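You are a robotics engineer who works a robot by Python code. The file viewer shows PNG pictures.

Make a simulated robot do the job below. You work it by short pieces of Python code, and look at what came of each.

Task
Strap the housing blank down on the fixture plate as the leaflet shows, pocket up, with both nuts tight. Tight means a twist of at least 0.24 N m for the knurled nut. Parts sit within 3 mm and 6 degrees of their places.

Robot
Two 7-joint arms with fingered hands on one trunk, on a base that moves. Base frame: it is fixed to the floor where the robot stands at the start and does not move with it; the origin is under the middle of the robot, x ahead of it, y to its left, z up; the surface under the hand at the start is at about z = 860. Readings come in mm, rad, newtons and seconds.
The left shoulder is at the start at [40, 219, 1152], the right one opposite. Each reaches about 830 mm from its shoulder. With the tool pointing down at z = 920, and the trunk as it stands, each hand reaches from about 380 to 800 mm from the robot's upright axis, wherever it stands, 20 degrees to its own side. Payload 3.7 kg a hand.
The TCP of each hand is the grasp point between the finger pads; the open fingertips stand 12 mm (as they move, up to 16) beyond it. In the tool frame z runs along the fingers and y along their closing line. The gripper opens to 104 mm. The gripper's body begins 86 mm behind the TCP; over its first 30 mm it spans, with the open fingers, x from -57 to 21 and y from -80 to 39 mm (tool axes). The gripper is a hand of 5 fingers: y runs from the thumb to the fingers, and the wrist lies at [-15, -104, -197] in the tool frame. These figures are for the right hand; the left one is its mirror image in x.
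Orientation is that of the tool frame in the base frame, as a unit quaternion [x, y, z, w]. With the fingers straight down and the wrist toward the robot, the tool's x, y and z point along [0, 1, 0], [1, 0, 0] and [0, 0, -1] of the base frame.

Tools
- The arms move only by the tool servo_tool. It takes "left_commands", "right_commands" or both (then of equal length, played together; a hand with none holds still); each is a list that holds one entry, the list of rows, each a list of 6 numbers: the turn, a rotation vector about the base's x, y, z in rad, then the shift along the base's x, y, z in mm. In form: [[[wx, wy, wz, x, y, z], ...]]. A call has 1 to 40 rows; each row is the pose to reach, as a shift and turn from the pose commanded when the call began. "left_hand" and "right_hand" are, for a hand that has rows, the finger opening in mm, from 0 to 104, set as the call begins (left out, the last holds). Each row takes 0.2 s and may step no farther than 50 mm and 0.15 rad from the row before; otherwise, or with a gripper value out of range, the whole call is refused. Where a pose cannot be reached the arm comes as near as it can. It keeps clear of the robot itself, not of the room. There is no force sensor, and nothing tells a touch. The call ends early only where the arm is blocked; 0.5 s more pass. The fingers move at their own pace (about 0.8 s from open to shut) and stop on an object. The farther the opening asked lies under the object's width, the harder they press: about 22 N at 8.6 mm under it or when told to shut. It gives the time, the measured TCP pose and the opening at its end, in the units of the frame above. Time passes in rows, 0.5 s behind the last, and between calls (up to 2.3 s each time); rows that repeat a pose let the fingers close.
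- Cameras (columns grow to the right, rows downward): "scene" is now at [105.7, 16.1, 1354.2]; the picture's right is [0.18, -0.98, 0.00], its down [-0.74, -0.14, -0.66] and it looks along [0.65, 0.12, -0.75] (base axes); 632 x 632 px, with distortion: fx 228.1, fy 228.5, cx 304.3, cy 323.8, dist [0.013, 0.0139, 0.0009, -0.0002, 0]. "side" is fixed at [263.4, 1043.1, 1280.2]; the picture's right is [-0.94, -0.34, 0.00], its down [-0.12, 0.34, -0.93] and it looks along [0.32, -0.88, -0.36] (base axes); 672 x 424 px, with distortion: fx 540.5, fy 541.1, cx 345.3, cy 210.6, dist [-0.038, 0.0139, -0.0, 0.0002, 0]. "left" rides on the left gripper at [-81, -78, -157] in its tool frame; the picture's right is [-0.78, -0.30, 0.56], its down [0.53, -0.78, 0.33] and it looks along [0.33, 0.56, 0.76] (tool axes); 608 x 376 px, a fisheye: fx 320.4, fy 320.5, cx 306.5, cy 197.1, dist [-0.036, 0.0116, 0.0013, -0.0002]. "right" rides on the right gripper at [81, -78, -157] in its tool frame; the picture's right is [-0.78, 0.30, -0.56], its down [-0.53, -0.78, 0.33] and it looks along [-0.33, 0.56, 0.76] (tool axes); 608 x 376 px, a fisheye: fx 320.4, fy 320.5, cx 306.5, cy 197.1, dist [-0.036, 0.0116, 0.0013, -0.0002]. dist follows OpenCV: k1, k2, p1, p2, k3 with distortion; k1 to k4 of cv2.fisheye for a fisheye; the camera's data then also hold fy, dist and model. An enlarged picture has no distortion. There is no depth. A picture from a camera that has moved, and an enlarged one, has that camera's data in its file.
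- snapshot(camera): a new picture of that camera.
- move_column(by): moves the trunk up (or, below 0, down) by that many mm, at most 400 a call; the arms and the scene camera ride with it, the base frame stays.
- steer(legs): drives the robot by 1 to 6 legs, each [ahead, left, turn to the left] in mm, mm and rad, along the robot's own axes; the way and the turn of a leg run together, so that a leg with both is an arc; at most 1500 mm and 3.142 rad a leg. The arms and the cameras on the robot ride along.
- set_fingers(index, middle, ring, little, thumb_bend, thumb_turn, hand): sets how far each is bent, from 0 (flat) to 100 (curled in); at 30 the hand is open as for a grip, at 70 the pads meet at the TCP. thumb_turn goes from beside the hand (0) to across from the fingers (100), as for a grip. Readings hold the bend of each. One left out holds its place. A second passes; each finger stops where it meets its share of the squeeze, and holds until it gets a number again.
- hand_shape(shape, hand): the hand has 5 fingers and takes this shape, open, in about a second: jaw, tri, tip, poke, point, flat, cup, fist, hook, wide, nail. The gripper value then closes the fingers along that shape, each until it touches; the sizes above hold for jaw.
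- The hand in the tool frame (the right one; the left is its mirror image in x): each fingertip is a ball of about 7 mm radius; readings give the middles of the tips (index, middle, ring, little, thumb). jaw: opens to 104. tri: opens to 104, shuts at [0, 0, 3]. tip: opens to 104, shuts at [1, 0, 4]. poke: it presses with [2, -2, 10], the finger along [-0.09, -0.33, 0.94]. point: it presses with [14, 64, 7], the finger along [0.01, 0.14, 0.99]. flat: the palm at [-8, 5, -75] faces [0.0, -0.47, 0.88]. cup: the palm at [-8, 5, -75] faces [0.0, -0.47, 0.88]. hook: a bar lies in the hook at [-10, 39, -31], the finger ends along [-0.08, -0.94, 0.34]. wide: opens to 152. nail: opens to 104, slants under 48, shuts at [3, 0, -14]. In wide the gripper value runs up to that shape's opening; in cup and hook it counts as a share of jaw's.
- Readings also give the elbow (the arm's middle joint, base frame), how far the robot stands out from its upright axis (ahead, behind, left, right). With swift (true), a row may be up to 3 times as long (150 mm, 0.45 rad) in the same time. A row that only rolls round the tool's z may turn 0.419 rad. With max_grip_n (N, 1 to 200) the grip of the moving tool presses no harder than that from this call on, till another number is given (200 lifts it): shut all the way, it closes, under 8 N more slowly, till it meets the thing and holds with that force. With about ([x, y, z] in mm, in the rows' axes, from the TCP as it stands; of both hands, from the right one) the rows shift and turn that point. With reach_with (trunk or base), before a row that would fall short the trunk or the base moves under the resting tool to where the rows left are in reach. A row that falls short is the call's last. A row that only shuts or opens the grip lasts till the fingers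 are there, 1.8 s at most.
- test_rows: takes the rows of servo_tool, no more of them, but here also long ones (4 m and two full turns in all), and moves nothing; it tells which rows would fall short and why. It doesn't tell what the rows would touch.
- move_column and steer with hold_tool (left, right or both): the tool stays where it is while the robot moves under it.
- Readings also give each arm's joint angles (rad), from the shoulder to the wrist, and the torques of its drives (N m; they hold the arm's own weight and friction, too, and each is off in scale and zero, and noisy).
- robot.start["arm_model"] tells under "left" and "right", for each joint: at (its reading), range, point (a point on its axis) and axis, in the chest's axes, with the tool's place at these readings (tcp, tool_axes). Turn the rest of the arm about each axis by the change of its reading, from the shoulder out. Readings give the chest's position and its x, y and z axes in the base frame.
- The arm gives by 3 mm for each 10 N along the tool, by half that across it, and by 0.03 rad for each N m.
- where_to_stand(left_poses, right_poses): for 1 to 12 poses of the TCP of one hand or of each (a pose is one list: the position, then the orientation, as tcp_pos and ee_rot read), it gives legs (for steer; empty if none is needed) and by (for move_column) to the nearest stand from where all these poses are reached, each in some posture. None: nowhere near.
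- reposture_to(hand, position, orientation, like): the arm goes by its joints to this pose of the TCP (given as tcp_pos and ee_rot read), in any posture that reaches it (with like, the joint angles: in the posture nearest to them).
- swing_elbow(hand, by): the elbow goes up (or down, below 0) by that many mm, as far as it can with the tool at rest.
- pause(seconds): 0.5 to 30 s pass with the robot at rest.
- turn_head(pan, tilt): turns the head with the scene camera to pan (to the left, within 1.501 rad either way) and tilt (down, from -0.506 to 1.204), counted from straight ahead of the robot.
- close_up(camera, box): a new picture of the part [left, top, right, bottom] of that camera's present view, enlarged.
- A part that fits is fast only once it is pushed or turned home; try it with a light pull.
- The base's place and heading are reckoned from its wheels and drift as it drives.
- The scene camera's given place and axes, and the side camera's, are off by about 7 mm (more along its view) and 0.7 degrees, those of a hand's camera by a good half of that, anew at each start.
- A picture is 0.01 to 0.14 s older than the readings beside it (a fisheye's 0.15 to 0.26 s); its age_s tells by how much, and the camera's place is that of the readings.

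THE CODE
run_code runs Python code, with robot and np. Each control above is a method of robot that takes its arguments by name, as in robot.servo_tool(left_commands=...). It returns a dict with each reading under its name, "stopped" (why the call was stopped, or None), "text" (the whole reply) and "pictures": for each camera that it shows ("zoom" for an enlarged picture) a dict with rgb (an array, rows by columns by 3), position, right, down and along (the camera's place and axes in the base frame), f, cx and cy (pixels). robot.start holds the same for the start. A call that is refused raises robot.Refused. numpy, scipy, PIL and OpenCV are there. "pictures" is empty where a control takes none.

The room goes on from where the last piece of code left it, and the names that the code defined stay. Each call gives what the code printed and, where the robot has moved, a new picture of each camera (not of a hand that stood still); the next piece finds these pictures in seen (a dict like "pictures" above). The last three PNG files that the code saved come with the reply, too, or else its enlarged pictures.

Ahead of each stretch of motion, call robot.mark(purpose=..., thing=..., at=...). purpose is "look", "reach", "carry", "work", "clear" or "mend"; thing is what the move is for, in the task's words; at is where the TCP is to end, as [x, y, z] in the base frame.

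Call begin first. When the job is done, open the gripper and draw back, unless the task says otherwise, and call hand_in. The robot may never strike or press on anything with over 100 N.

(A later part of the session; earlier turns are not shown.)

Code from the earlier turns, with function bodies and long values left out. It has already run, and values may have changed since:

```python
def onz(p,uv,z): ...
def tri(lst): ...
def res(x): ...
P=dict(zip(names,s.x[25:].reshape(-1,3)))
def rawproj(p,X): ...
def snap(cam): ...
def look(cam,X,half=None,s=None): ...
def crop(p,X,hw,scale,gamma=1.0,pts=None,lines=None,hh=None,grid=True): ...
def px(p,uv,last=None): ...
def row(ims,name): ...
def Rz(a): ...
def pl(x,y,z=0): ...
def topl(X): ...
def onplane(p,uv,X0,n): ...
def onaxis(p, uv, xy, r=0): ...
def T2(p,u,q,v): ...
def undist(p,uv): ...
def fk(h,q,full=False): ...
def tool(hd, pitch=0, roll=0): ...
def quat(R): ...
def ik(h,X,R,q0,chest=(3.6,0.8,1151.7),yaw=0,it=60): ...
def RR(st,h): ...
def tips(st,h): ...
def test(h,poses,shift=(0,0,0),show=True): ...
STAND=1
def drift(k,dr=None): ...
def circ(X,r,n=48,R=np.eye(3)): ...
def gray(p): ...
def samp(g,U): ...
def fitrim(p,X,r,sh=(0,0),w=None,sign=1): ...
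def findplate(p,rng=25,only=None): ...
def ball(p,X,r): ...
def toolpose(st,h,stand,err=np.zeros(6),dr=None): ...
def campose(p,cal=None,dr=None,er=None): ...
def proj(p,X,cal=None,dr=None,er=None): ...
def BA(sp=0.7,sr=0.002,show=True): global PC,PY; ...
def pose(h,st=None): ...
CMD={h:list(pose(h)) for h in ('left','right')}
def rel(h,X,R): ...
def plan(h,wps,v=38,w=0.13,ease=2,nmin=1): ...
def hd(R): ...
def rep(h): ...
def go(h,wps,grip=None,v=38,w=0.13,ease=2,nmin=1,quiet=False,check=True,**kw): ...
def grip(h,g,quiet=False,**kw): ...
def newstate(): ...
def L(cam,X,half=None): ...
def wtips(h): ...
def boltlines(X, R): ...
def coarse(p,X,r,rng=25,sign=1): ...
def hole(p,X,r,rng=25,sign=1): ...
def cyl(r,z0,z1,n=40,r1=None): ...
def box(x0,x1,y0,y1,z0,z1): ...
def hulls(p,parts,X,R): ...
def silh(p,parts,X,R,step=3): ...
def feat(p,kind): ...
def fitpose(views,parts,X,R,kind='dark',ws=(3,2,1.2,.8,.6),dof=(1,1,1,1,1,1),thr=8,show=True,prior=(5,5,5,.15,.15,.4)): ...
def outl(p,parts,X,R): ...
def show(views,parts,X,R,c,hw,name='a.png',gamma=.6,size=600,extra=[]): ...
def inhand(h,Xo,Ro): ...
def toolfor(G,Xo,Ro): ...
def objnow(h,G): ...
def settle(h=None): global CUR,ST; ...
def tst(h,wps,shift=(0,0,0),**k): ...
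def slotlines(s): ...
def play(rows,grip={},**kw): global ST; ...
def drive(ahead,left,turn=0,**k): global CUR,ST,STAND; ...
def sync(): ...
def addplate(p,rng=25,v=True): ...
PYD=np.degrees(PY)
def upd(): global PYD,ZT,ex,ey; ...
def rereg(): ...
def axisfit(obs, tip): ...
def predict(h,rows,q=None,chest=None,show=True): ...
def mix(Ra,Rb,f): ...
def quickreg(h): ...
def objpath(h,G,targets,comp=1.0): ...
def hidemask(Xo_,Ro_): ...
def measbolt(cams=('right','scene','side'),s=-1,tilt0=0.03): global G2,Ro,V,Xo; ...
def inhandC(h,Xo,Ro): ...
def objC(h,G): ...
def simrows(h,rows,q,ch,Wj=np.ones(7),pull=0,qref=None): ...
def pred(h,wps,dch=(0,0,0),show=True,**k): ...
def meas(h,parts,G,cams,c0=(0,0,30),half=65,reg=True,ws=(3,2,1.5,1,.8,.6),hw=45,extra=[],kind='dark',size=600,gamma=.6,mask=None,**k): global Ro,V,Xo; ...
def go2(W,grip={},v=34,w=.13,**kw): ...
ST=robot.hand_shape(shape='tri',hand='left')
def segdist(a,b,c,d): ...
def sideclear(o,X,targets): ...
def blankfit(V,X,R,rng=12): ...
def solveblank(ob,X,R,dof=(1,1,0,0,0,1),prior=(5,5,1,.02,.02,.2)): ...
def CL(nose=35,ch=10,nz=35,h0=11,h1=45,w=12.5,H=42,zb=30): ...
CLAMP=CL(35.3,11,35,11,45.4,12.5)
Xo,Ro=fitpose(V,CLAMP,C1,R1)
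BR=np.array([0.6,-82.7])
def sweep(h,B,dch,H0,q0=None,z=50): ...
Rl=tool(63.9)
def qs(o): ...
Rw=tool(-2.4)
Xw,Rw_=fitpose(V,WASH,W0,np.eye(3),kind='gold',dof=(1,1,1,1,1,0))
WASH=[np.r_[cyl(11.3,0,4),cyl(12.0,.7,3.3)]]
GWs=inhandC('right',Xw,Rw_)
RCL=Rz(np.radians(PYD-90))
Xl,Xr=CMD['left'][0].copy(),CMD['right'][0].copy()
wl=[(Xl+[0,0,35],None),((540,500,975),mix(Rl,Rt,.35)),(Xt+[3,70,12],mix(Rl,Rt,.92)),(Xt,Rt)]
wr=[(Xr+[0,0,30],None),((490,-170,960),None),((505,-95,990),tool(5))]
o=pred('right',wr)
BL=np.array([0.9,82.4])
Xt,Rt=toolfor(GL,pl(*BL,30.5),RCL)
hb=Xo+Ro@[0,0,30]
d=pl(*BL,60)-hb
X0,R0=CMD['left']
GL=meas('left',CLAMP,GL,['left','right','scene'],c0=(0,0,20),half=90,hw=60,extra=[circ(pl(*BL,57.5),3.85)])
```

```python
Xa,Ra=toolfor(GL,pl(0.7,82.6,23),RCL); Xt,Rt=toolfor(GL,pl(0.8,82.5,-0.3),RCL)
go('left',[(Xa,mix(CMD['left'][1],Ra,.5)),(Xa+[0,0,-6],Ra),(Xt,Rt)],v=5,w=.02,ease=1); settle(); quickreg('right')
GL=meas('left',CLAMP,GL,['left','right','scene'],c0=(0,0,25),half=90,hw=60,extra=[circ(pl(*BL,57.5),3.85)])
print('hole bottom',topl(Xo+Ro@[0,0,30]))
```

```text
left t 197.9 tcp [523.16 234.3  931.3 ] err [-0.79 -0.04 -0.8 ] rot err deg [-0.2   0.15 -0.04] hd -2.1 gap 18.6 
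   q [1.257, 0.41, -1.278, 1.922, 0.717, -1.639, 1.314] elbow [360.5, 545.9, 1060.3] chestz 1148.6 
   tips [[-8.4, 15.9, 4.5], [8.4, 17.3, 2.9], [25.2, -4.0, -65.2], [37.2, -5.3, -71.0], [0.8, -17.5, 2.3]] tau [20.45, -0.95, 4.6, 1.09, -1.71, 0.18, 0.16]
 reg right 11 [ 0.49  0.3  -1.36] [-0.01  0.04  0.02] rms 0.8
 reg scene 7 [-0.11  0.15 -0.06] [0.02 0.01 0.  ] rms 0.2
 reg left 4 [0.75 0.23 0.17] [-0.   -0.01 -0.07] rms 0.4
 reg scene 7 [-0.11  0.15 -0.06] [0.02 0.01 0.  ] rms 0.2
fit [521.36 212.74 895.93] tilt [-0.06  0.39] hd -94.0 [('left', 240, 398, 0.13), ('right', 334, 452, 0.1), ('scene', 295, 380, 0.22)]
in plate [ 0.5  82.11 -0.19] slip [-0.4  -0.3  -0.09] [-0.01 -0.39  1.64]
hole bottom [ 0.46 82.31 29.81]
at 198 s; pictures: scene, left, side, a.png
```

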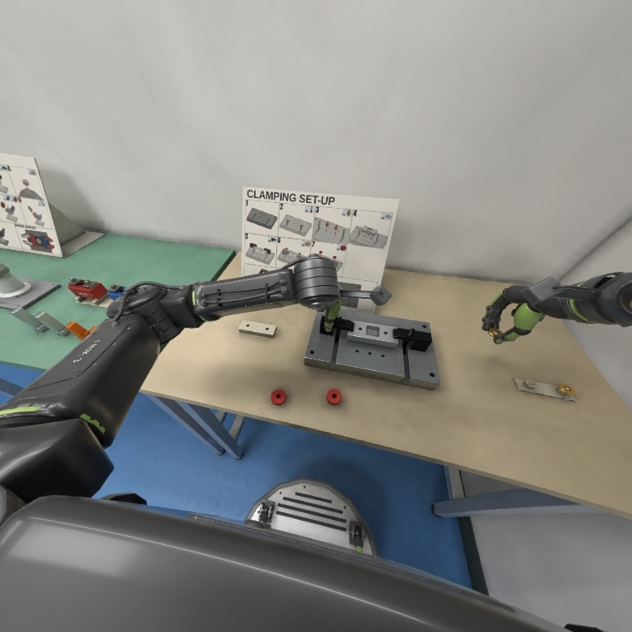

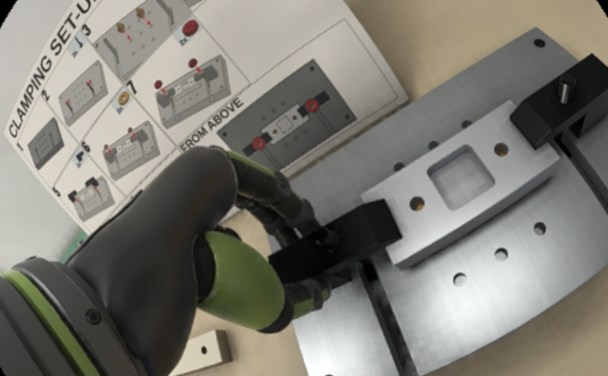

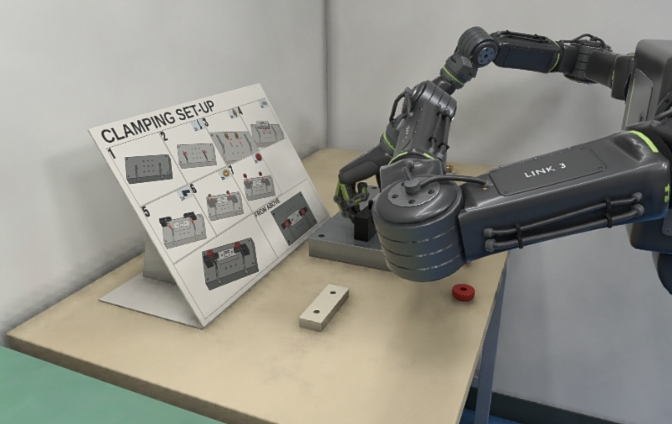

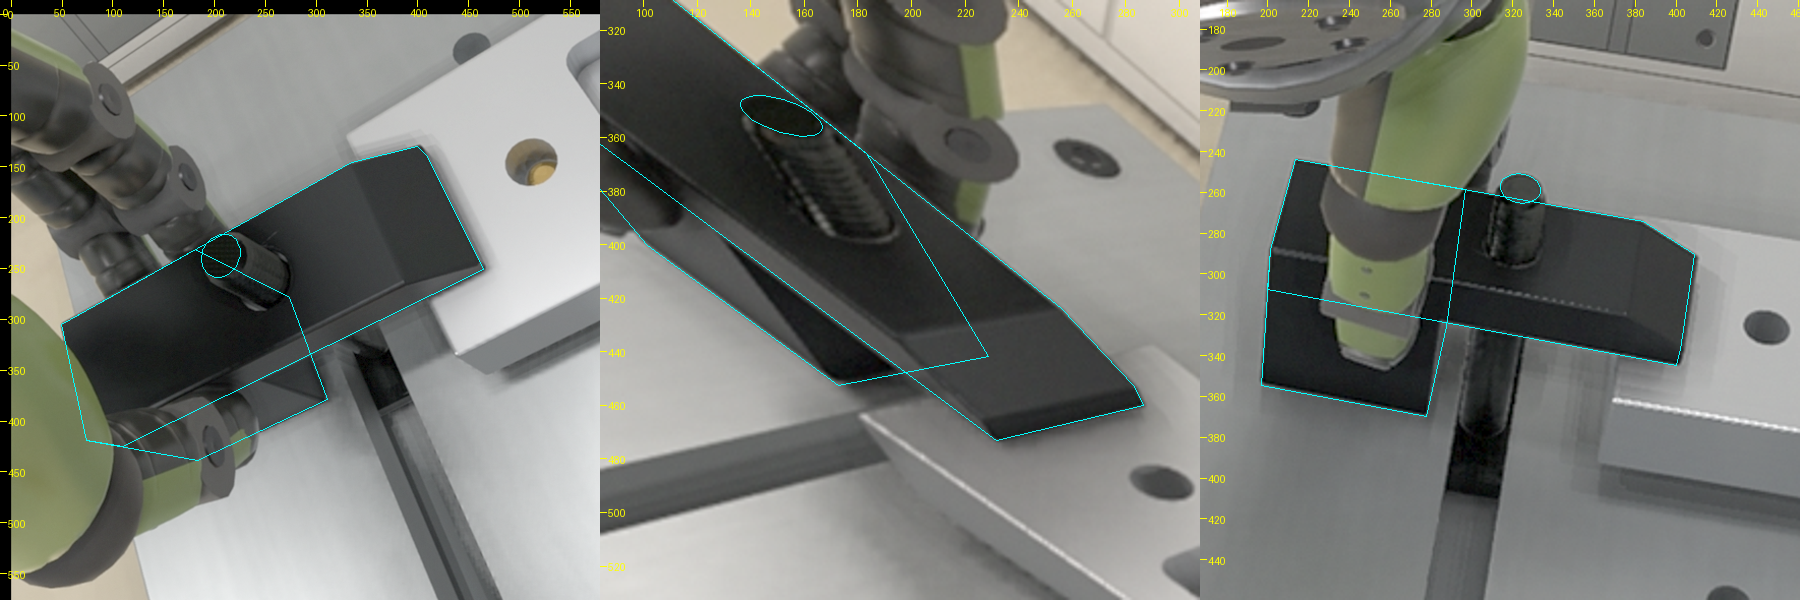

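```python
def sideclear2(o,X,targets):
    cam=np.array([263,1049,1283.]); D,t=drift(STAND); sh=D@np.array(ST['chest position'])+t+[37,218,0]; _,el,wr_,_=o[-1]
    return [round(min(segdist(sh,el,cam,T)-70,segdist(el,el+1e-3,cam,T)-85,segdist(el,wr_,cam,T)-52,segdist(wr_,X,cam,T)-50)) for T in targets]
def leftview(X,R,T):
    q=R.T@(T-X)-np.array([-81,-78,-157.]); a=np.array([q@[-.78,-.30,.56],q@[.53,-.78,.33],q@[.33,.56,.76]])
    th=np.arctan2(np.hypot(a[0],a[1]),a[2]); u=np.array([306.5,197])+320*th*(1-.036*th**2)*a[:2]/np.hypot(a[0],a[1]); return u,np.linalg.norm(q)
Ts=[pl(*BL,55),pl(*BR,55)]; res=[]
X0=CMD['left'][0]
for x in (400,450,500,550,600):
  for y in (420,480,540,600):
    for z in (930,990,1050,1110):
      for H in (-70,-45,-20,5):
        X=np.array([x,y,z],float); R=tool(H); us=[leftview(X,R,T) for T in Ts]
        if not all(340<u[0]<590 and 15<u[1]<360 for u,_ in us): continue
        o=pred('left',[(X0+[0,0,55],None),(X,R)],show=False,v=60,w=.3)
        if max(a[3] for a in o)>1: continue
        res.append((min(sideclear2(o,X,Ts)),x,y,z,H,[tuple(u.round()) for u,_ in us],round(us[0][1]),o[-1][1].round()))
for r in sorted(res,key=lambda r:-r[0])[:14]: print(r)
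```

```text
(23, 500, 480, 1110, -20, [(np.float64(517.0), np.float64(86.0)), (np.float64(562.0), np.float64(15.0))], 403, array([ 242.,  702., 1136.]))
(-1, 500, 420, 1110, -45, [(np.float64(425.0), np.float64(107.0)), (np.float64(446.0), np.float64(20.0))], 400, array([ 276.,  678., 1134.]))
(-4, 450, 420, 1110, -45, [(np.float64(389.0), np.float64(105.0)), (np.float64(415.0), np.float64(21.0))], 419, array([ 250.,  697., 1132.]))
(-4, 450, 420, 1110, -20, [(np.float64(460.0), np.float64(102.0)), (np.float64(519.0), np.float64(25.0))], 393, array([ 261.,  690., 1138.]))
(-7, 500, 420, 1110, -20, [(np.float64(495.0), np.float64(121.0)), (np.float64(551.0), np.float64(38.0))], 374, array([ 281.,  674., 1139.]))
(-10, 500, 480, 1110, -70, [(np.float64(354.0), np.float64(90.0)), (np.float64(347.0), np.float64(24.0))], 462, array([ 266.,  686., 1132.]))
(-12, 400, 420, 1110, -45, [(np.float64(356.0), np.float64(104.0)), (np.float64(387.0), np.float64(23.0))], 443, array([ 224.,  712., 1133.]))
(-13, 500, 420, 1110, -70, [(np.float64(359.0), np.float64(122.0)), (np.float64(351.0), np.float64(43.0))], 423, array([ 291.,  665., 1132.]))
(-13, 550, 420, 1050, -20, [(np.float64(533.0), np.float64(112.0)), (np.float64(585.0), np.float64(19.0))], 309, array([ 285.,  669., 1118.]))
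(-23, 550, 420, 1110, -45, [(np.float64(464.0), np.float64(110.0)), (np.float64(478.0), np.float64(20.0))], 386, array([ 300.,  656., 1139.]))
(-24, 550, 420, 1110, -20, [(np.float64(531.0), np.float64(143.0)), (np.float64(583.0), np.float64(54.0))], 360, array([ 301.,  656., 1142.]))
(-36, 550, 420, 1110, -70, [(np.float64(394.0), np.float64(110.0)), (np.float64(378.0), np.float64(32.0))], 411, array([ 317.,  639., 1140.]))
(-43, 600, 420, 1110, -45, [(np.float64(504.0), np.float64(115.0)), (np.float64(510.0), np.float64(21.0))], 378, array([ 325.,  629., 1146.]))
(-50, 600, 420, 1110, -70, [(np.float64(431.0), np.float64(99.0)), (np.float64(407.0), np.float64(21.0))], 405, array([ 342.,  606., 1154.]))
at 198 s; pictures: none, as the robot has not moved
```

```python
PL=np.array([505,450,1110.]); RPL=tool(-22,0,-12)
o=pred('left',[(X0+[0,0,55],None),(PL,RPL)]); print(sideclear2(o,PL,Ts),[leftview(PL,RPL,T) for T in Ts],qs(o))
# washer in hand, measured where it waits
Xw,Rw_=objC('right',GWs)
V=[L('right',Xw,40),L('scene',Xw,40)]
Xw,Rw_=fitpose(V,WASH,Xw,Rw_,kind='gold',dof=(1,1,1,1,1,0)); show(V,WASH,Xw,Rw_,Xw+[0,0,2],25,name='b.png',size=700,gamma=.8,extra=[circ(Xw+Rw_@[0,0,4],5.5,R=Rw_),circ(Xw,5.5,R=Rw_)])
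print(inhandC('right',Xw,Rw_),GWs)
```

```text
elbow min y 537, max y 694, min z 1069 at [ 364.  539. 1069.] end q [ 1.33  1.02 -0.73  1.85  1.54 -1.55  0.46] end elbow [ 253.  694. 1122.] max e 0.2
[34, 7] [(array([484.37, 136.34]), np.float64(411.71682747024215)), (array([535.82,  70.09]), np.float64(518.4883034145289))] (array([ 1.27,  0.4 , -1.26,  1.85,  0.74, -1.71,  0.46]), array([ 1.42,  1.02, -0.73,  1.95,  1.54, -1.55,  1.31]))
fit [504.79 -96.87 983.91] tilt [0.72 2.33] hd 7.3 [('right', 75, 91, 0.16), ('scene', 69, 97, 0.11)]
(array([-1.84, -0.37,  6.09]), array([[ 0.04,  1.  ,  0.04],
       [ 1.  , -0.04,  0.02],
       [ 0.02,  0.04, -1.  ]])) (array([-2.14,  1.65,  6.42]), array([[ 0.04,  1.  ,  0.01],
       [ 1.  , -0.04,  0.04],
       [ 0.04,  0.01, -1.  ]]))
at 198 s; pictures: b.png
```

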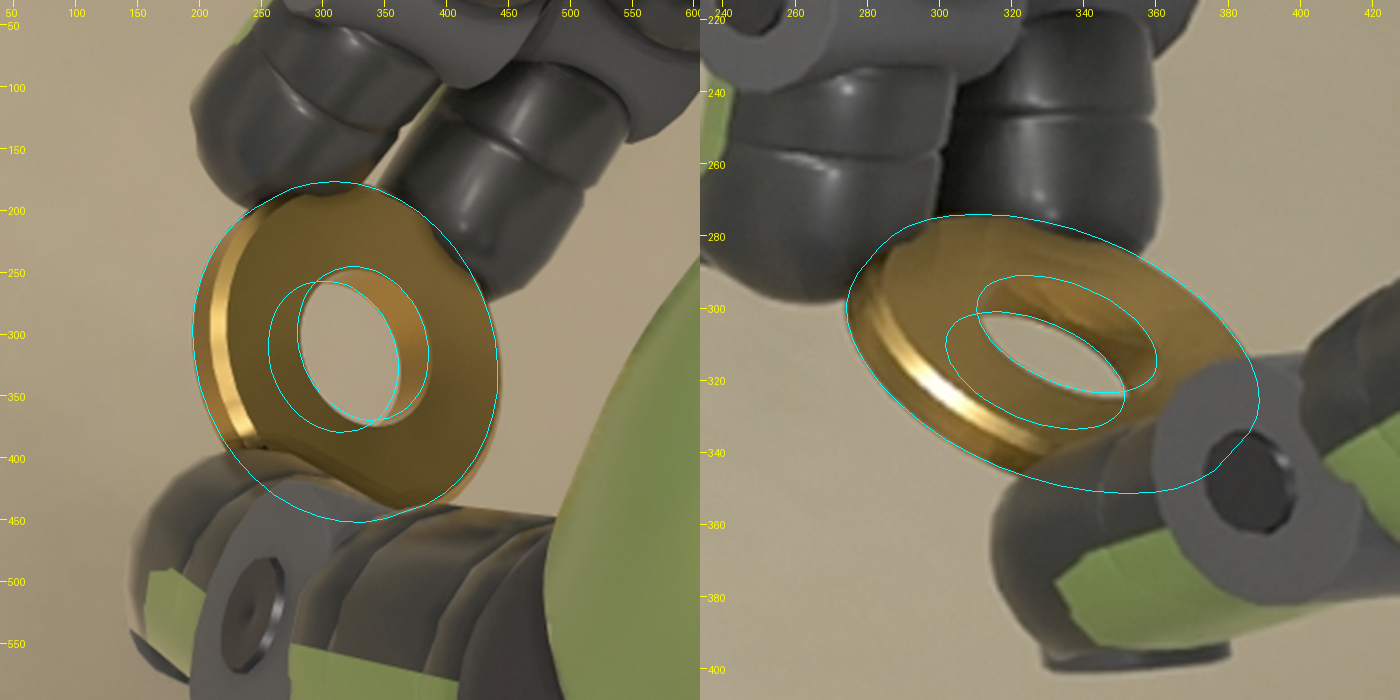

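```python
GWs=inhandC('right',Xw,np.eye(3)@Rz(np.radians(7.3)))
Xt,Rt=toolfor(GL,pl(0.7,82.2,-0.1),Rz(np.radians(PYD-89.6)))
go('left',[(Xt,Rt)],quiet=True,w=.03,ease=1)
robot.mark(purpose='clear',thing='second clamp',at=PL.tolist())
grip('left',44,quiet=True)
PL=np.array([505,465,1115.]); RPL=tool(-20,0,-10)
Xt=pl(*BR,62.5)-Rw@GWs[0]
wl=[(CMD['left'][0]+[0,0,55],None),(PL,RPL)]; wr=[(Xt+[-2,-30,18],Rw),(Xt+[0,0,10],None),(Xt,None)]
robot.mark(purpose='carry',thing='washer',at=(pl(*BR,44)-Rw@GWs[0]).tolist())
go2({'left':wl,'right':wr}); settle(); rep('right'); quickreg('left')
GWs=meas('right',WASH,GWs,['right','scene','side'],c0=(0,0,-4),half=45,hw=28,kind='gold',dof=(1,1,1,1,1,0),extra=[circ(pl(*BR,57.5),3.85)],gamma=.6)
```

```text
right t 204.9 tcp [515.48  49.5  966.6 ] err [ 0.34 -0.39  1.88] rot err deg [-0.24 -0.08 -0.02] hd -2.4 gap 17.3 
   q [1.518, 0.86, -1.47, 2.117, 0.948, -1.466, 1.309] elbow [298.2, -228.4, 1144.2] chestz 1153.3 
   tips [[7.8, 13.2, 3.9], [-8.3, 14.5, 4.1], [-25.5, -5.5, -62.0], [-36.9, -5.8, -68.1], [0.1, -18.8, 2.6]] tau [11.9, 0.09, 4.11, 0.86, -1.12, 0.02, 0.19]
 reg left 14 [-0.36 -0.98 -0.33] [ 0.04 -0.01 -0.07] rms 0.4
 reg scene 6 [-0.11  0.17 -0.08] [0.02 0.02 0.01] rms 0.2
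 reg right 7 [ 1.03  0.49 -1.63] [0.14 0.06 0.01] rms 0.9
 reg scene 6 [-0.11  0.17 -0.08] [0.02 0.02 0.01] rms 0.2
fit [513.96  48.79 960.95] tilt [0.92 1.47] hd -0.1 [('right', 80, 91, 0.35), ('scene', 52, 90, 0.18), ('side', 56, 74, 0.05)]
in plate [ -0.16 -82.01  64.82] slip [ 0.69 -0.76 -2.32] [ 0.86 -1.51  0.03]
at 205 s; pictures: scene, right, left, side, a.png
```

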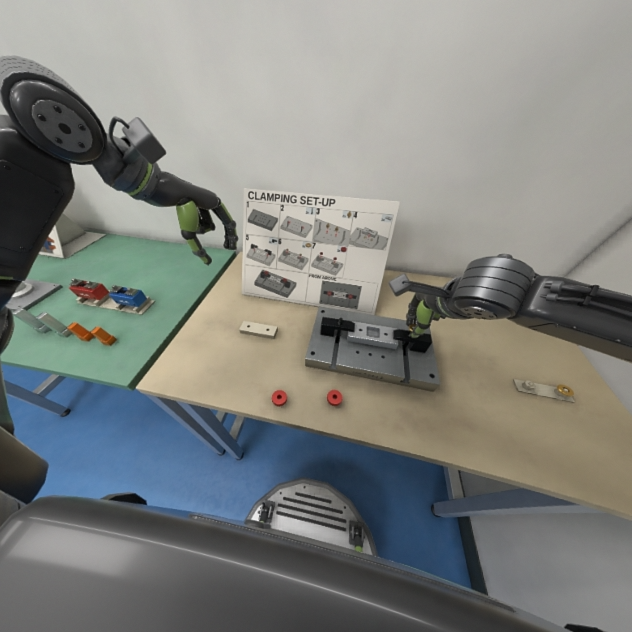

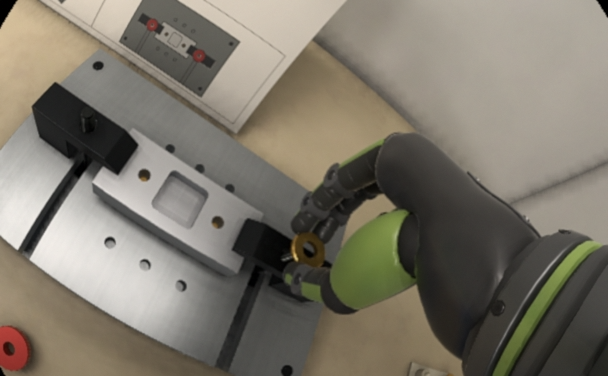

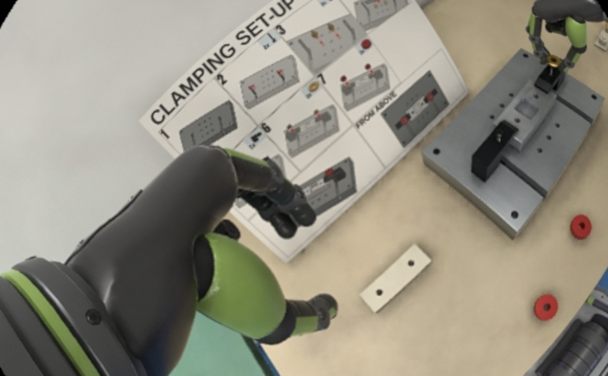

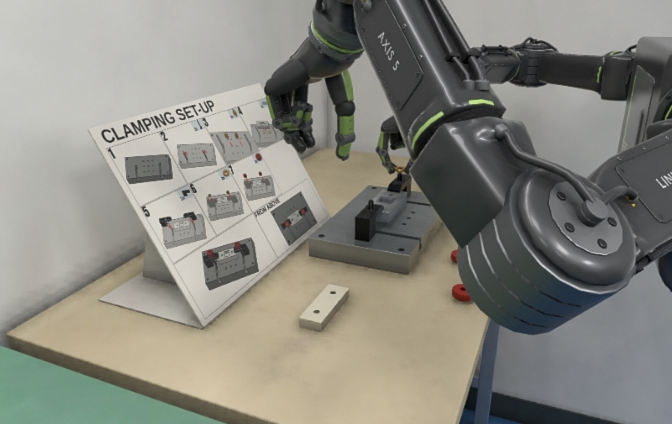

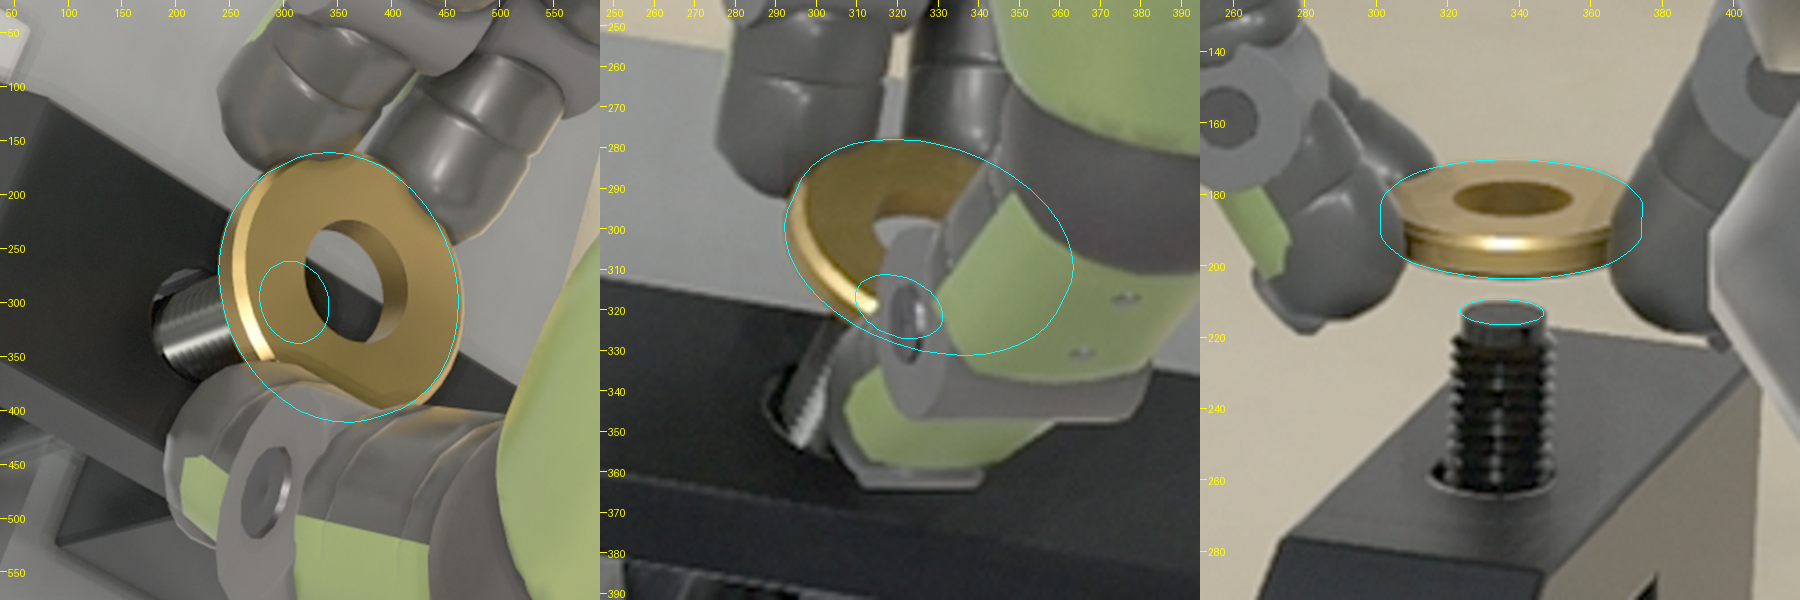

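```python
X0,R0=CMD['right']; d=pl(0.4,-82.6,0)-Xo; d[2]=0; d[1]*=.6
play({'right':[(X0+d+[0,0,z],R0) for z in (-2.5,-5.5,-7.5,-9)]}); settle(); quickreg('left')
def wm(h,G,B,cams=('right','scene','side'),**k):
    G=meas(h,WASH,G,list(cams),c0=(0,0,-2),half=45,hw=26,kind='gold',dof=(1,1,1,1,1,0),extra=[circ(pl(*B,57.5),3.85)],gamma=.6,**k); return G
GWs=wm('right',GWs,BR)
```

```text
reg left 14 [-0.31 -1.04 -0.27] [ 0.03 -0.01 -0.06] rms 0.4
 reg scene 6 [-0.11  0.16 -0.09] [0.02 0.02 0.01] rms 0.2
 reg right 4 [-0.98  0.51 -0.37] [-0.01  0.02  0.01] rms 0.5
 reg scene 6 [-0.11  0.16 -0.08] [0.02 0.02 0.01] rms 0.2
fit [515.33  47.78 950.77] tilt [1.21 2.08] hd -0.2 [('right', 75, 91, 0.3), ('scene', 50, 91, 0.14), ('side', 57, 74, 0.07)]
in plate [  1.24 -82.96  54.64] slip [-0.61  0.85  1.18] [ 0.26 -0.63  0.01]
at 207 s; pictures: scene, right, side, a.png
```

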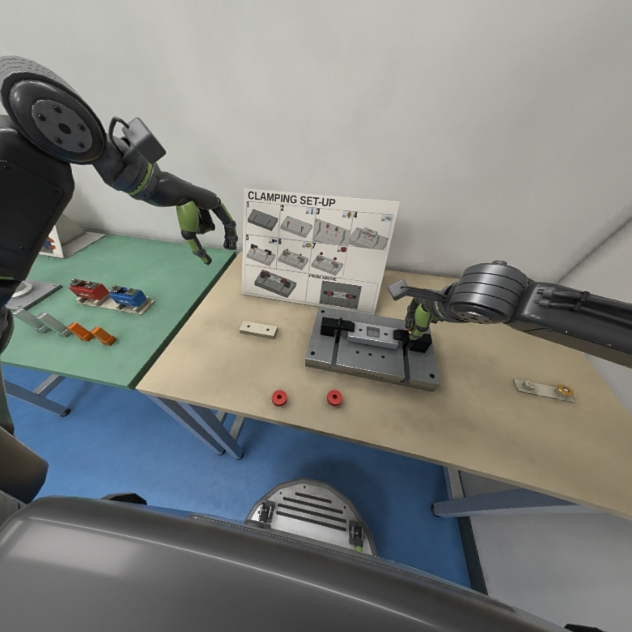

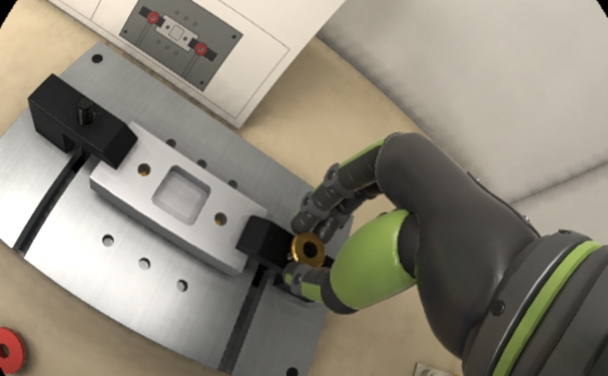

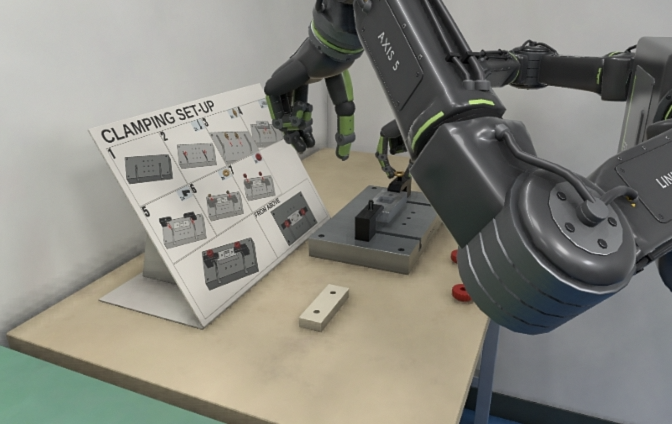

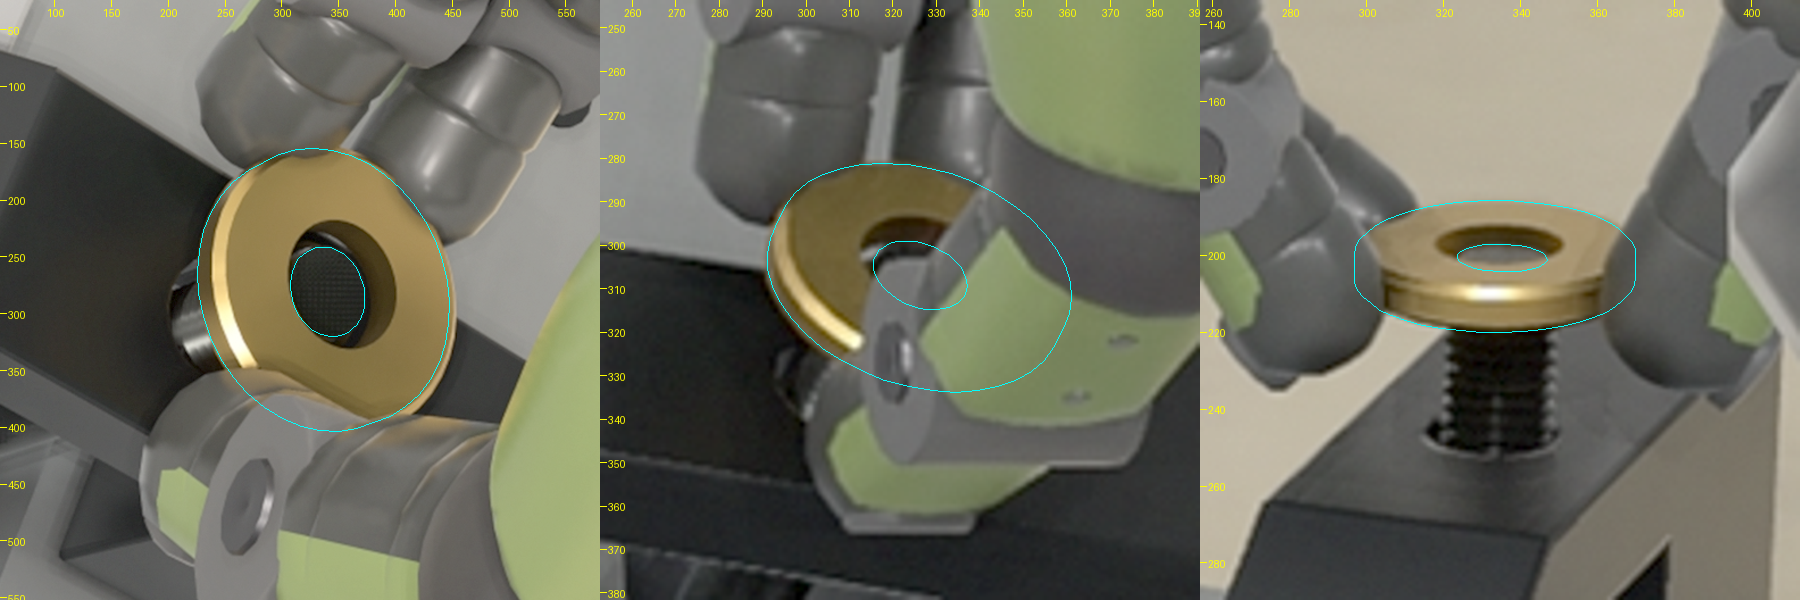

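```python
X0,R0=CMD['right']; d=np.array([-.45,.35,0])
play({'right':[(X0+d+[0,0,z],R0) for z in (-1.5,-4,-6.8)]}); settle(); quickreg('left')
GWs=wm('right',GWs,BR)
```

```text
reg left 14 [-0.35 -1.03 -0.26] [ 0.03 -0.01 -0.07] rms 0.4
 reg scene 6 [-0.12  0.17 -0.08] [0.02 0.02 0.01] rms 0.2
 reg right 4 [ 0.51 -0.53 -0.03] [-0.04  0.01  0.02] rms 0.3
 reg scene 6 [-0.11  0.17 -0.08] [0.02 0.02 0.01] rms 0.2
fit [514.64  47.8  944.27] tilt [1.24 3.05] hd -0.2 [('right', 78, 91, 0.28), ('scene', 50, 91, 0.16), ('side', 49, 75, 0.07)]
in plate [  0.56 -82.97  48.15] slip [-0.33 -0.22 -0.31] [-0.   -0.97  0.03]
at 208 s; pictures: scene, right, side, a.png
```

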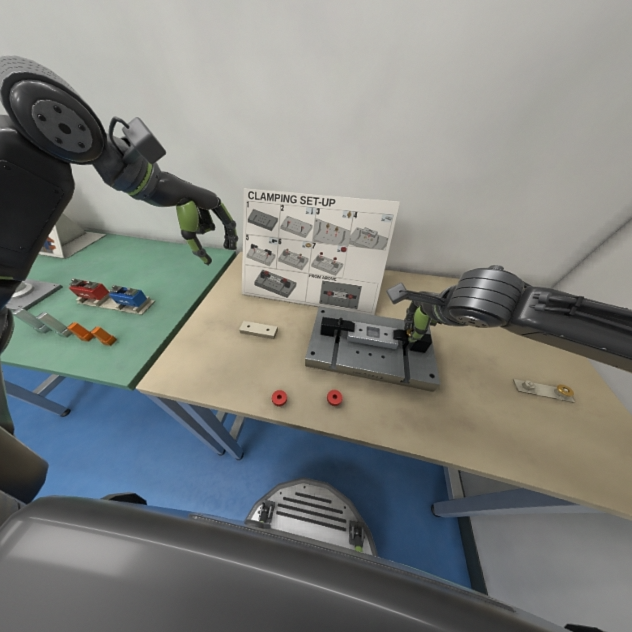

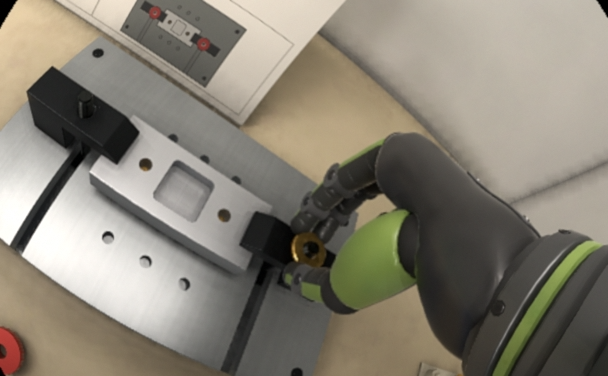

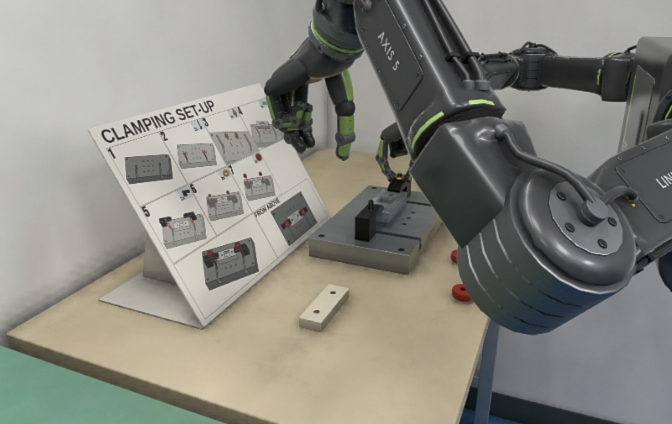

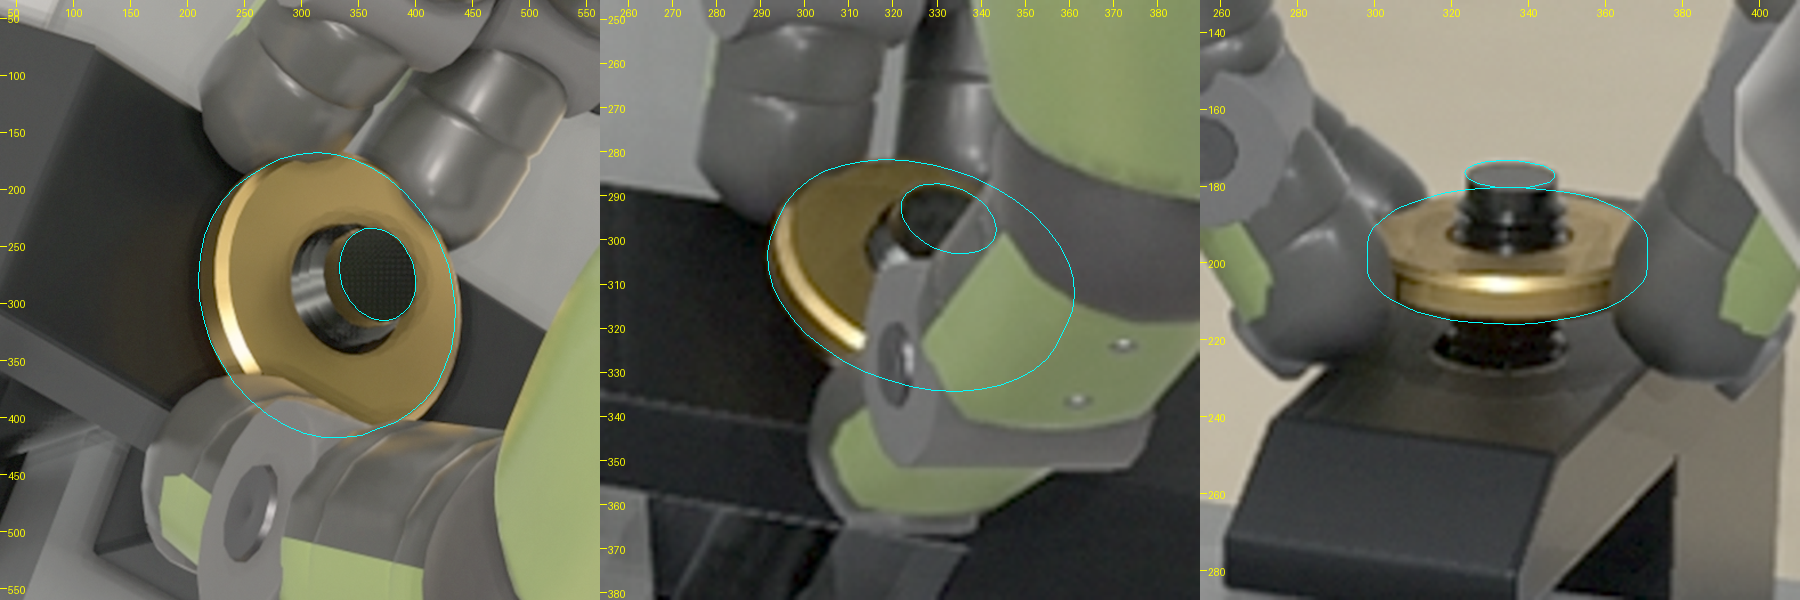

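```python
W0=P['W2']-[0,0,4]
V=[L('scene',W0,40)]
Xw,_=fitpose(V,WASH,W0,np.eye(3),kind='gold',dof=(1,1,0,0,0,0)); print(Xw-W0)
assert np.abs(Xw-W0).max()<3
X0,R0=CMD['right']
robot.mark(purpose='clear',thing='washer',at=(X0+[0,0,30]).tolist())
play({'right':[(X0+[0,0,-2],R0)]*2},{'right':42})
GW=np.r_[(Xw[:2]+W0[:2])/2,P['W2'][2]]+[-.3,.5,2.4]-Rw[:,1]*0.9
robot.mark(purpose='reach',thing='second washer',at=GW.tolist())
wr=[(X0+[0,0,26],None),(X0+[-8,-60,36],None),(GW+[4,50,70],None),(GW+[0,0,22],None),(GW,None)]
o=pred('right',wr)
go('right',wr); settle()
V=[L('right',W0,45),L('scene',W0,45),L('side',W0,45)]
Xw,Rw_=fitpose(V[:2],WASH,W0,np.eye(3),kind='gold',dof=(1,1,1,0,0,0)); show(V,WASH,Xw,Rw_,W0+[0,0,8],40,name='b.png',size=600,gamma=.8)
X,R=pose('right'); print('washer mid in tool',R.T@(Xw+[0,0,2]-X),R.T@(W0+[0,0,2]-X))
V=[L('left',pl(*BR,45),35),L('scene',pl(*BR,45),35),L('side',pl(*BR,45),35)]
Xa,Ra=fitpose(V,WASH,pl(*BR,42),np.eye(3),kind='gold',dof=(1,1,1,1,1,0)); print(topl(Xa)); show(V,WASH,Xa,Ra,pl(*BR,45),30,name='a.png',extra=[circ(pl(*BR,57.5),3.85)])
```

```text
fit [ 470.2  -277.73  876.09] tilt [0. 0.] hd 0.0 [('scene', 106, 107, 0.19)]
[-0.42 -0.    0.  ]
 elbow min y -323, max y -231, min z 1140 at [ 297. -231. 1140.] end q [ 1.33  1.61 -1.59  1.8   1.3  -0.7   0.36] end elbow [  82. -323. 1152.] max e 0.3
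right t 212.6 tcp [ 469.02 -277.01  883.3 ] err [-0.19  0.19  0.81] rot err deg [-0.16  0.   -0.02] hd -2.4 gap 43.0 
   q [1.271, 1.625, -1.51, 1.813, 1.306, -0.714, 0.361] elbow [79.3, -318.6, 1149.4] chestz 1149.1 
   tips [[8.4, 29.2, 4.0], [-7.9, 27.3, 3.7], [-24.6, -7.2, -53.7], [-36.0, -8.7, -62.2], [-0.4, -28.4, 3.5]] tau [6.96, 2.39, 4.65, 0.83, -0.4, 0.52, 0.2]
fit [ 470.81 -278.96  875.63] tilt [0. 0.] hd 0.0 [('right', 76, 90, 0.25), ('scene', 93, 107, 0.18)]
washer mid in tool [-1.96  1.76  5.88] [-0.74  1.52  5.41]
fit [513.97  46.85 938.18] tilt [-2.64  2.6 ] hd 0.0 [('left', 84, 111, 0.13), ('scene', 76, 92, 0.27), ('side', 64, 75, 0.15)]
[ -0.08 -83.95  42.05]
at 213 s; pictures: scene, right, side, b.png, a.png
```

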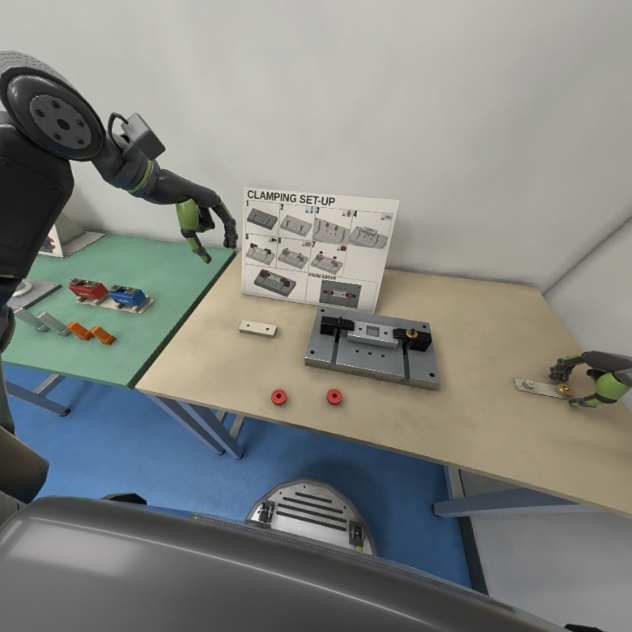

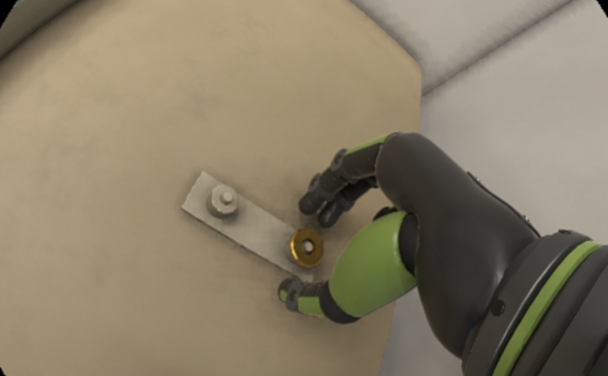

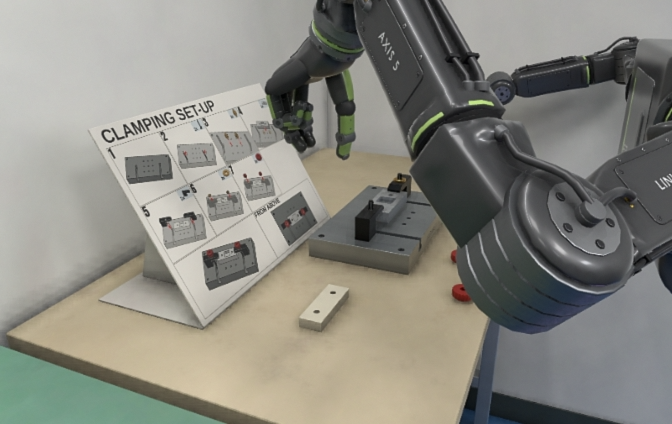

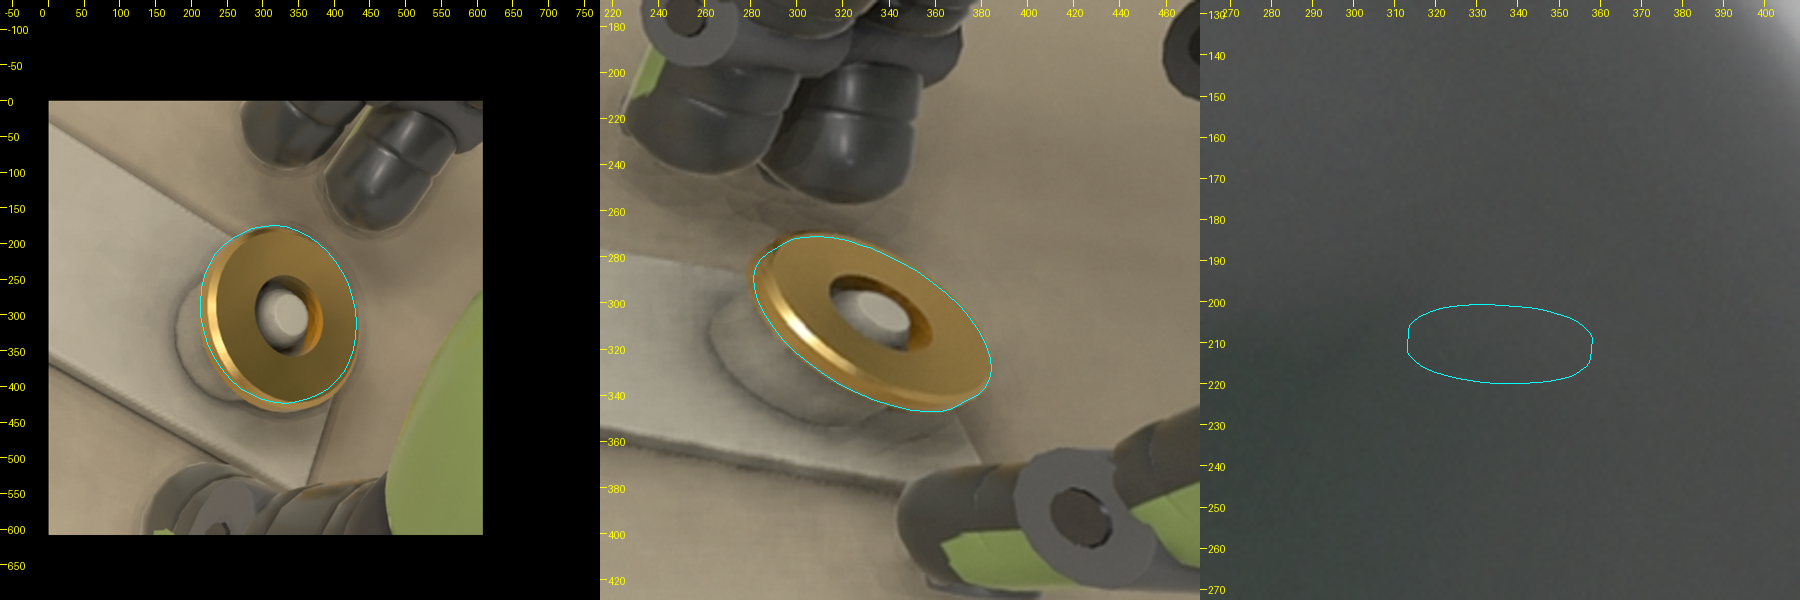

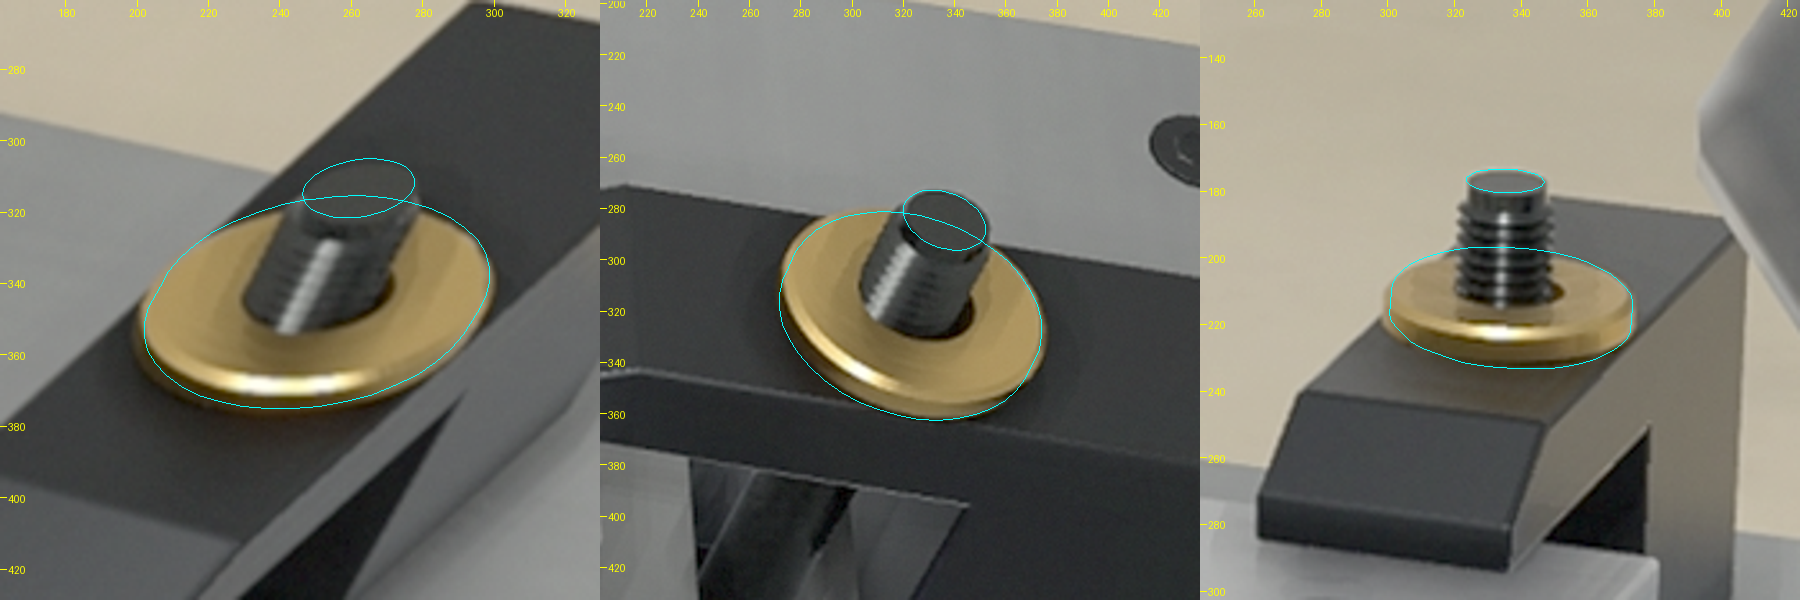

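```python
play({'right':[(CMD['right'][0]+[0.3,-.3,-1.0],Rw)]*5},{'right':0},max_grip_n=6)
settle(); rep('right')
V=[L('right',W0,45),L('scene',W0,45)]
Xw,Rw_=fitpose(V,WASH,W0,np.eye(3),kind='gold',dof=(1,1,1,1,1,0)); show(V,WASH,Xw,Rw_,W0+[0,0,5],30,name='b.png',size=700,gamma=.8,extra=[circ(Xw+Rw_@[0,0,4],5.5,R=Rw_)])
X,R=pose('right'); print('washer mid in tool',R.T@(Xw+[0,0,2]-X))
V=[L('left',pl(*BL,45),35),L('scene',pl(*BL,45),35),L('side',pl(*BL,45),35)]
TIP2=[cyl(4.9,43,55),cyl(3.85,55,57.5)]
show(V,TIP2,pl(*BL,0),np.eye(3),pl(*BL,50),22,name='a.png',extra=[circ(pl(*BL,57.5),3.85)],gamma=.5)
```

```text
right t 215.1 tcp [ 469.62 -277.51  881.1 ] err [ 0.11 -0.01 -0.39] rot err deg [-0.24 -0.08 -0.02] hd -2.4 gap 16.6 
   q [1.269, 1.62, -1.51, 1.808, 1.306, -0.71, 0.36] elbow [81.1, -322.9, 1151.6] chestz 1149.1 
   tips [[9.5, 13.8, 3.2], [-9.0, 15.0, 3.8], [-25.1, -6.5, -59.7], [-36.1, -8.0, -65.4], [0.6, -18.3, 3.5]] tau [6.37, 2.81, 4.4, 0.79, -0.22, 0.63, 0.2]
fit [ 470.33 -278.88  876.66] tilt [-0.47  1.05] hd -0.0 [('right', 74, 91, 0.22), ('scene', 82, 108, 0.09)]
washer mid in tool [-1.34  0.76  2.45]
at 215 s; pictures: scene, right, side, b.png, a.png
```

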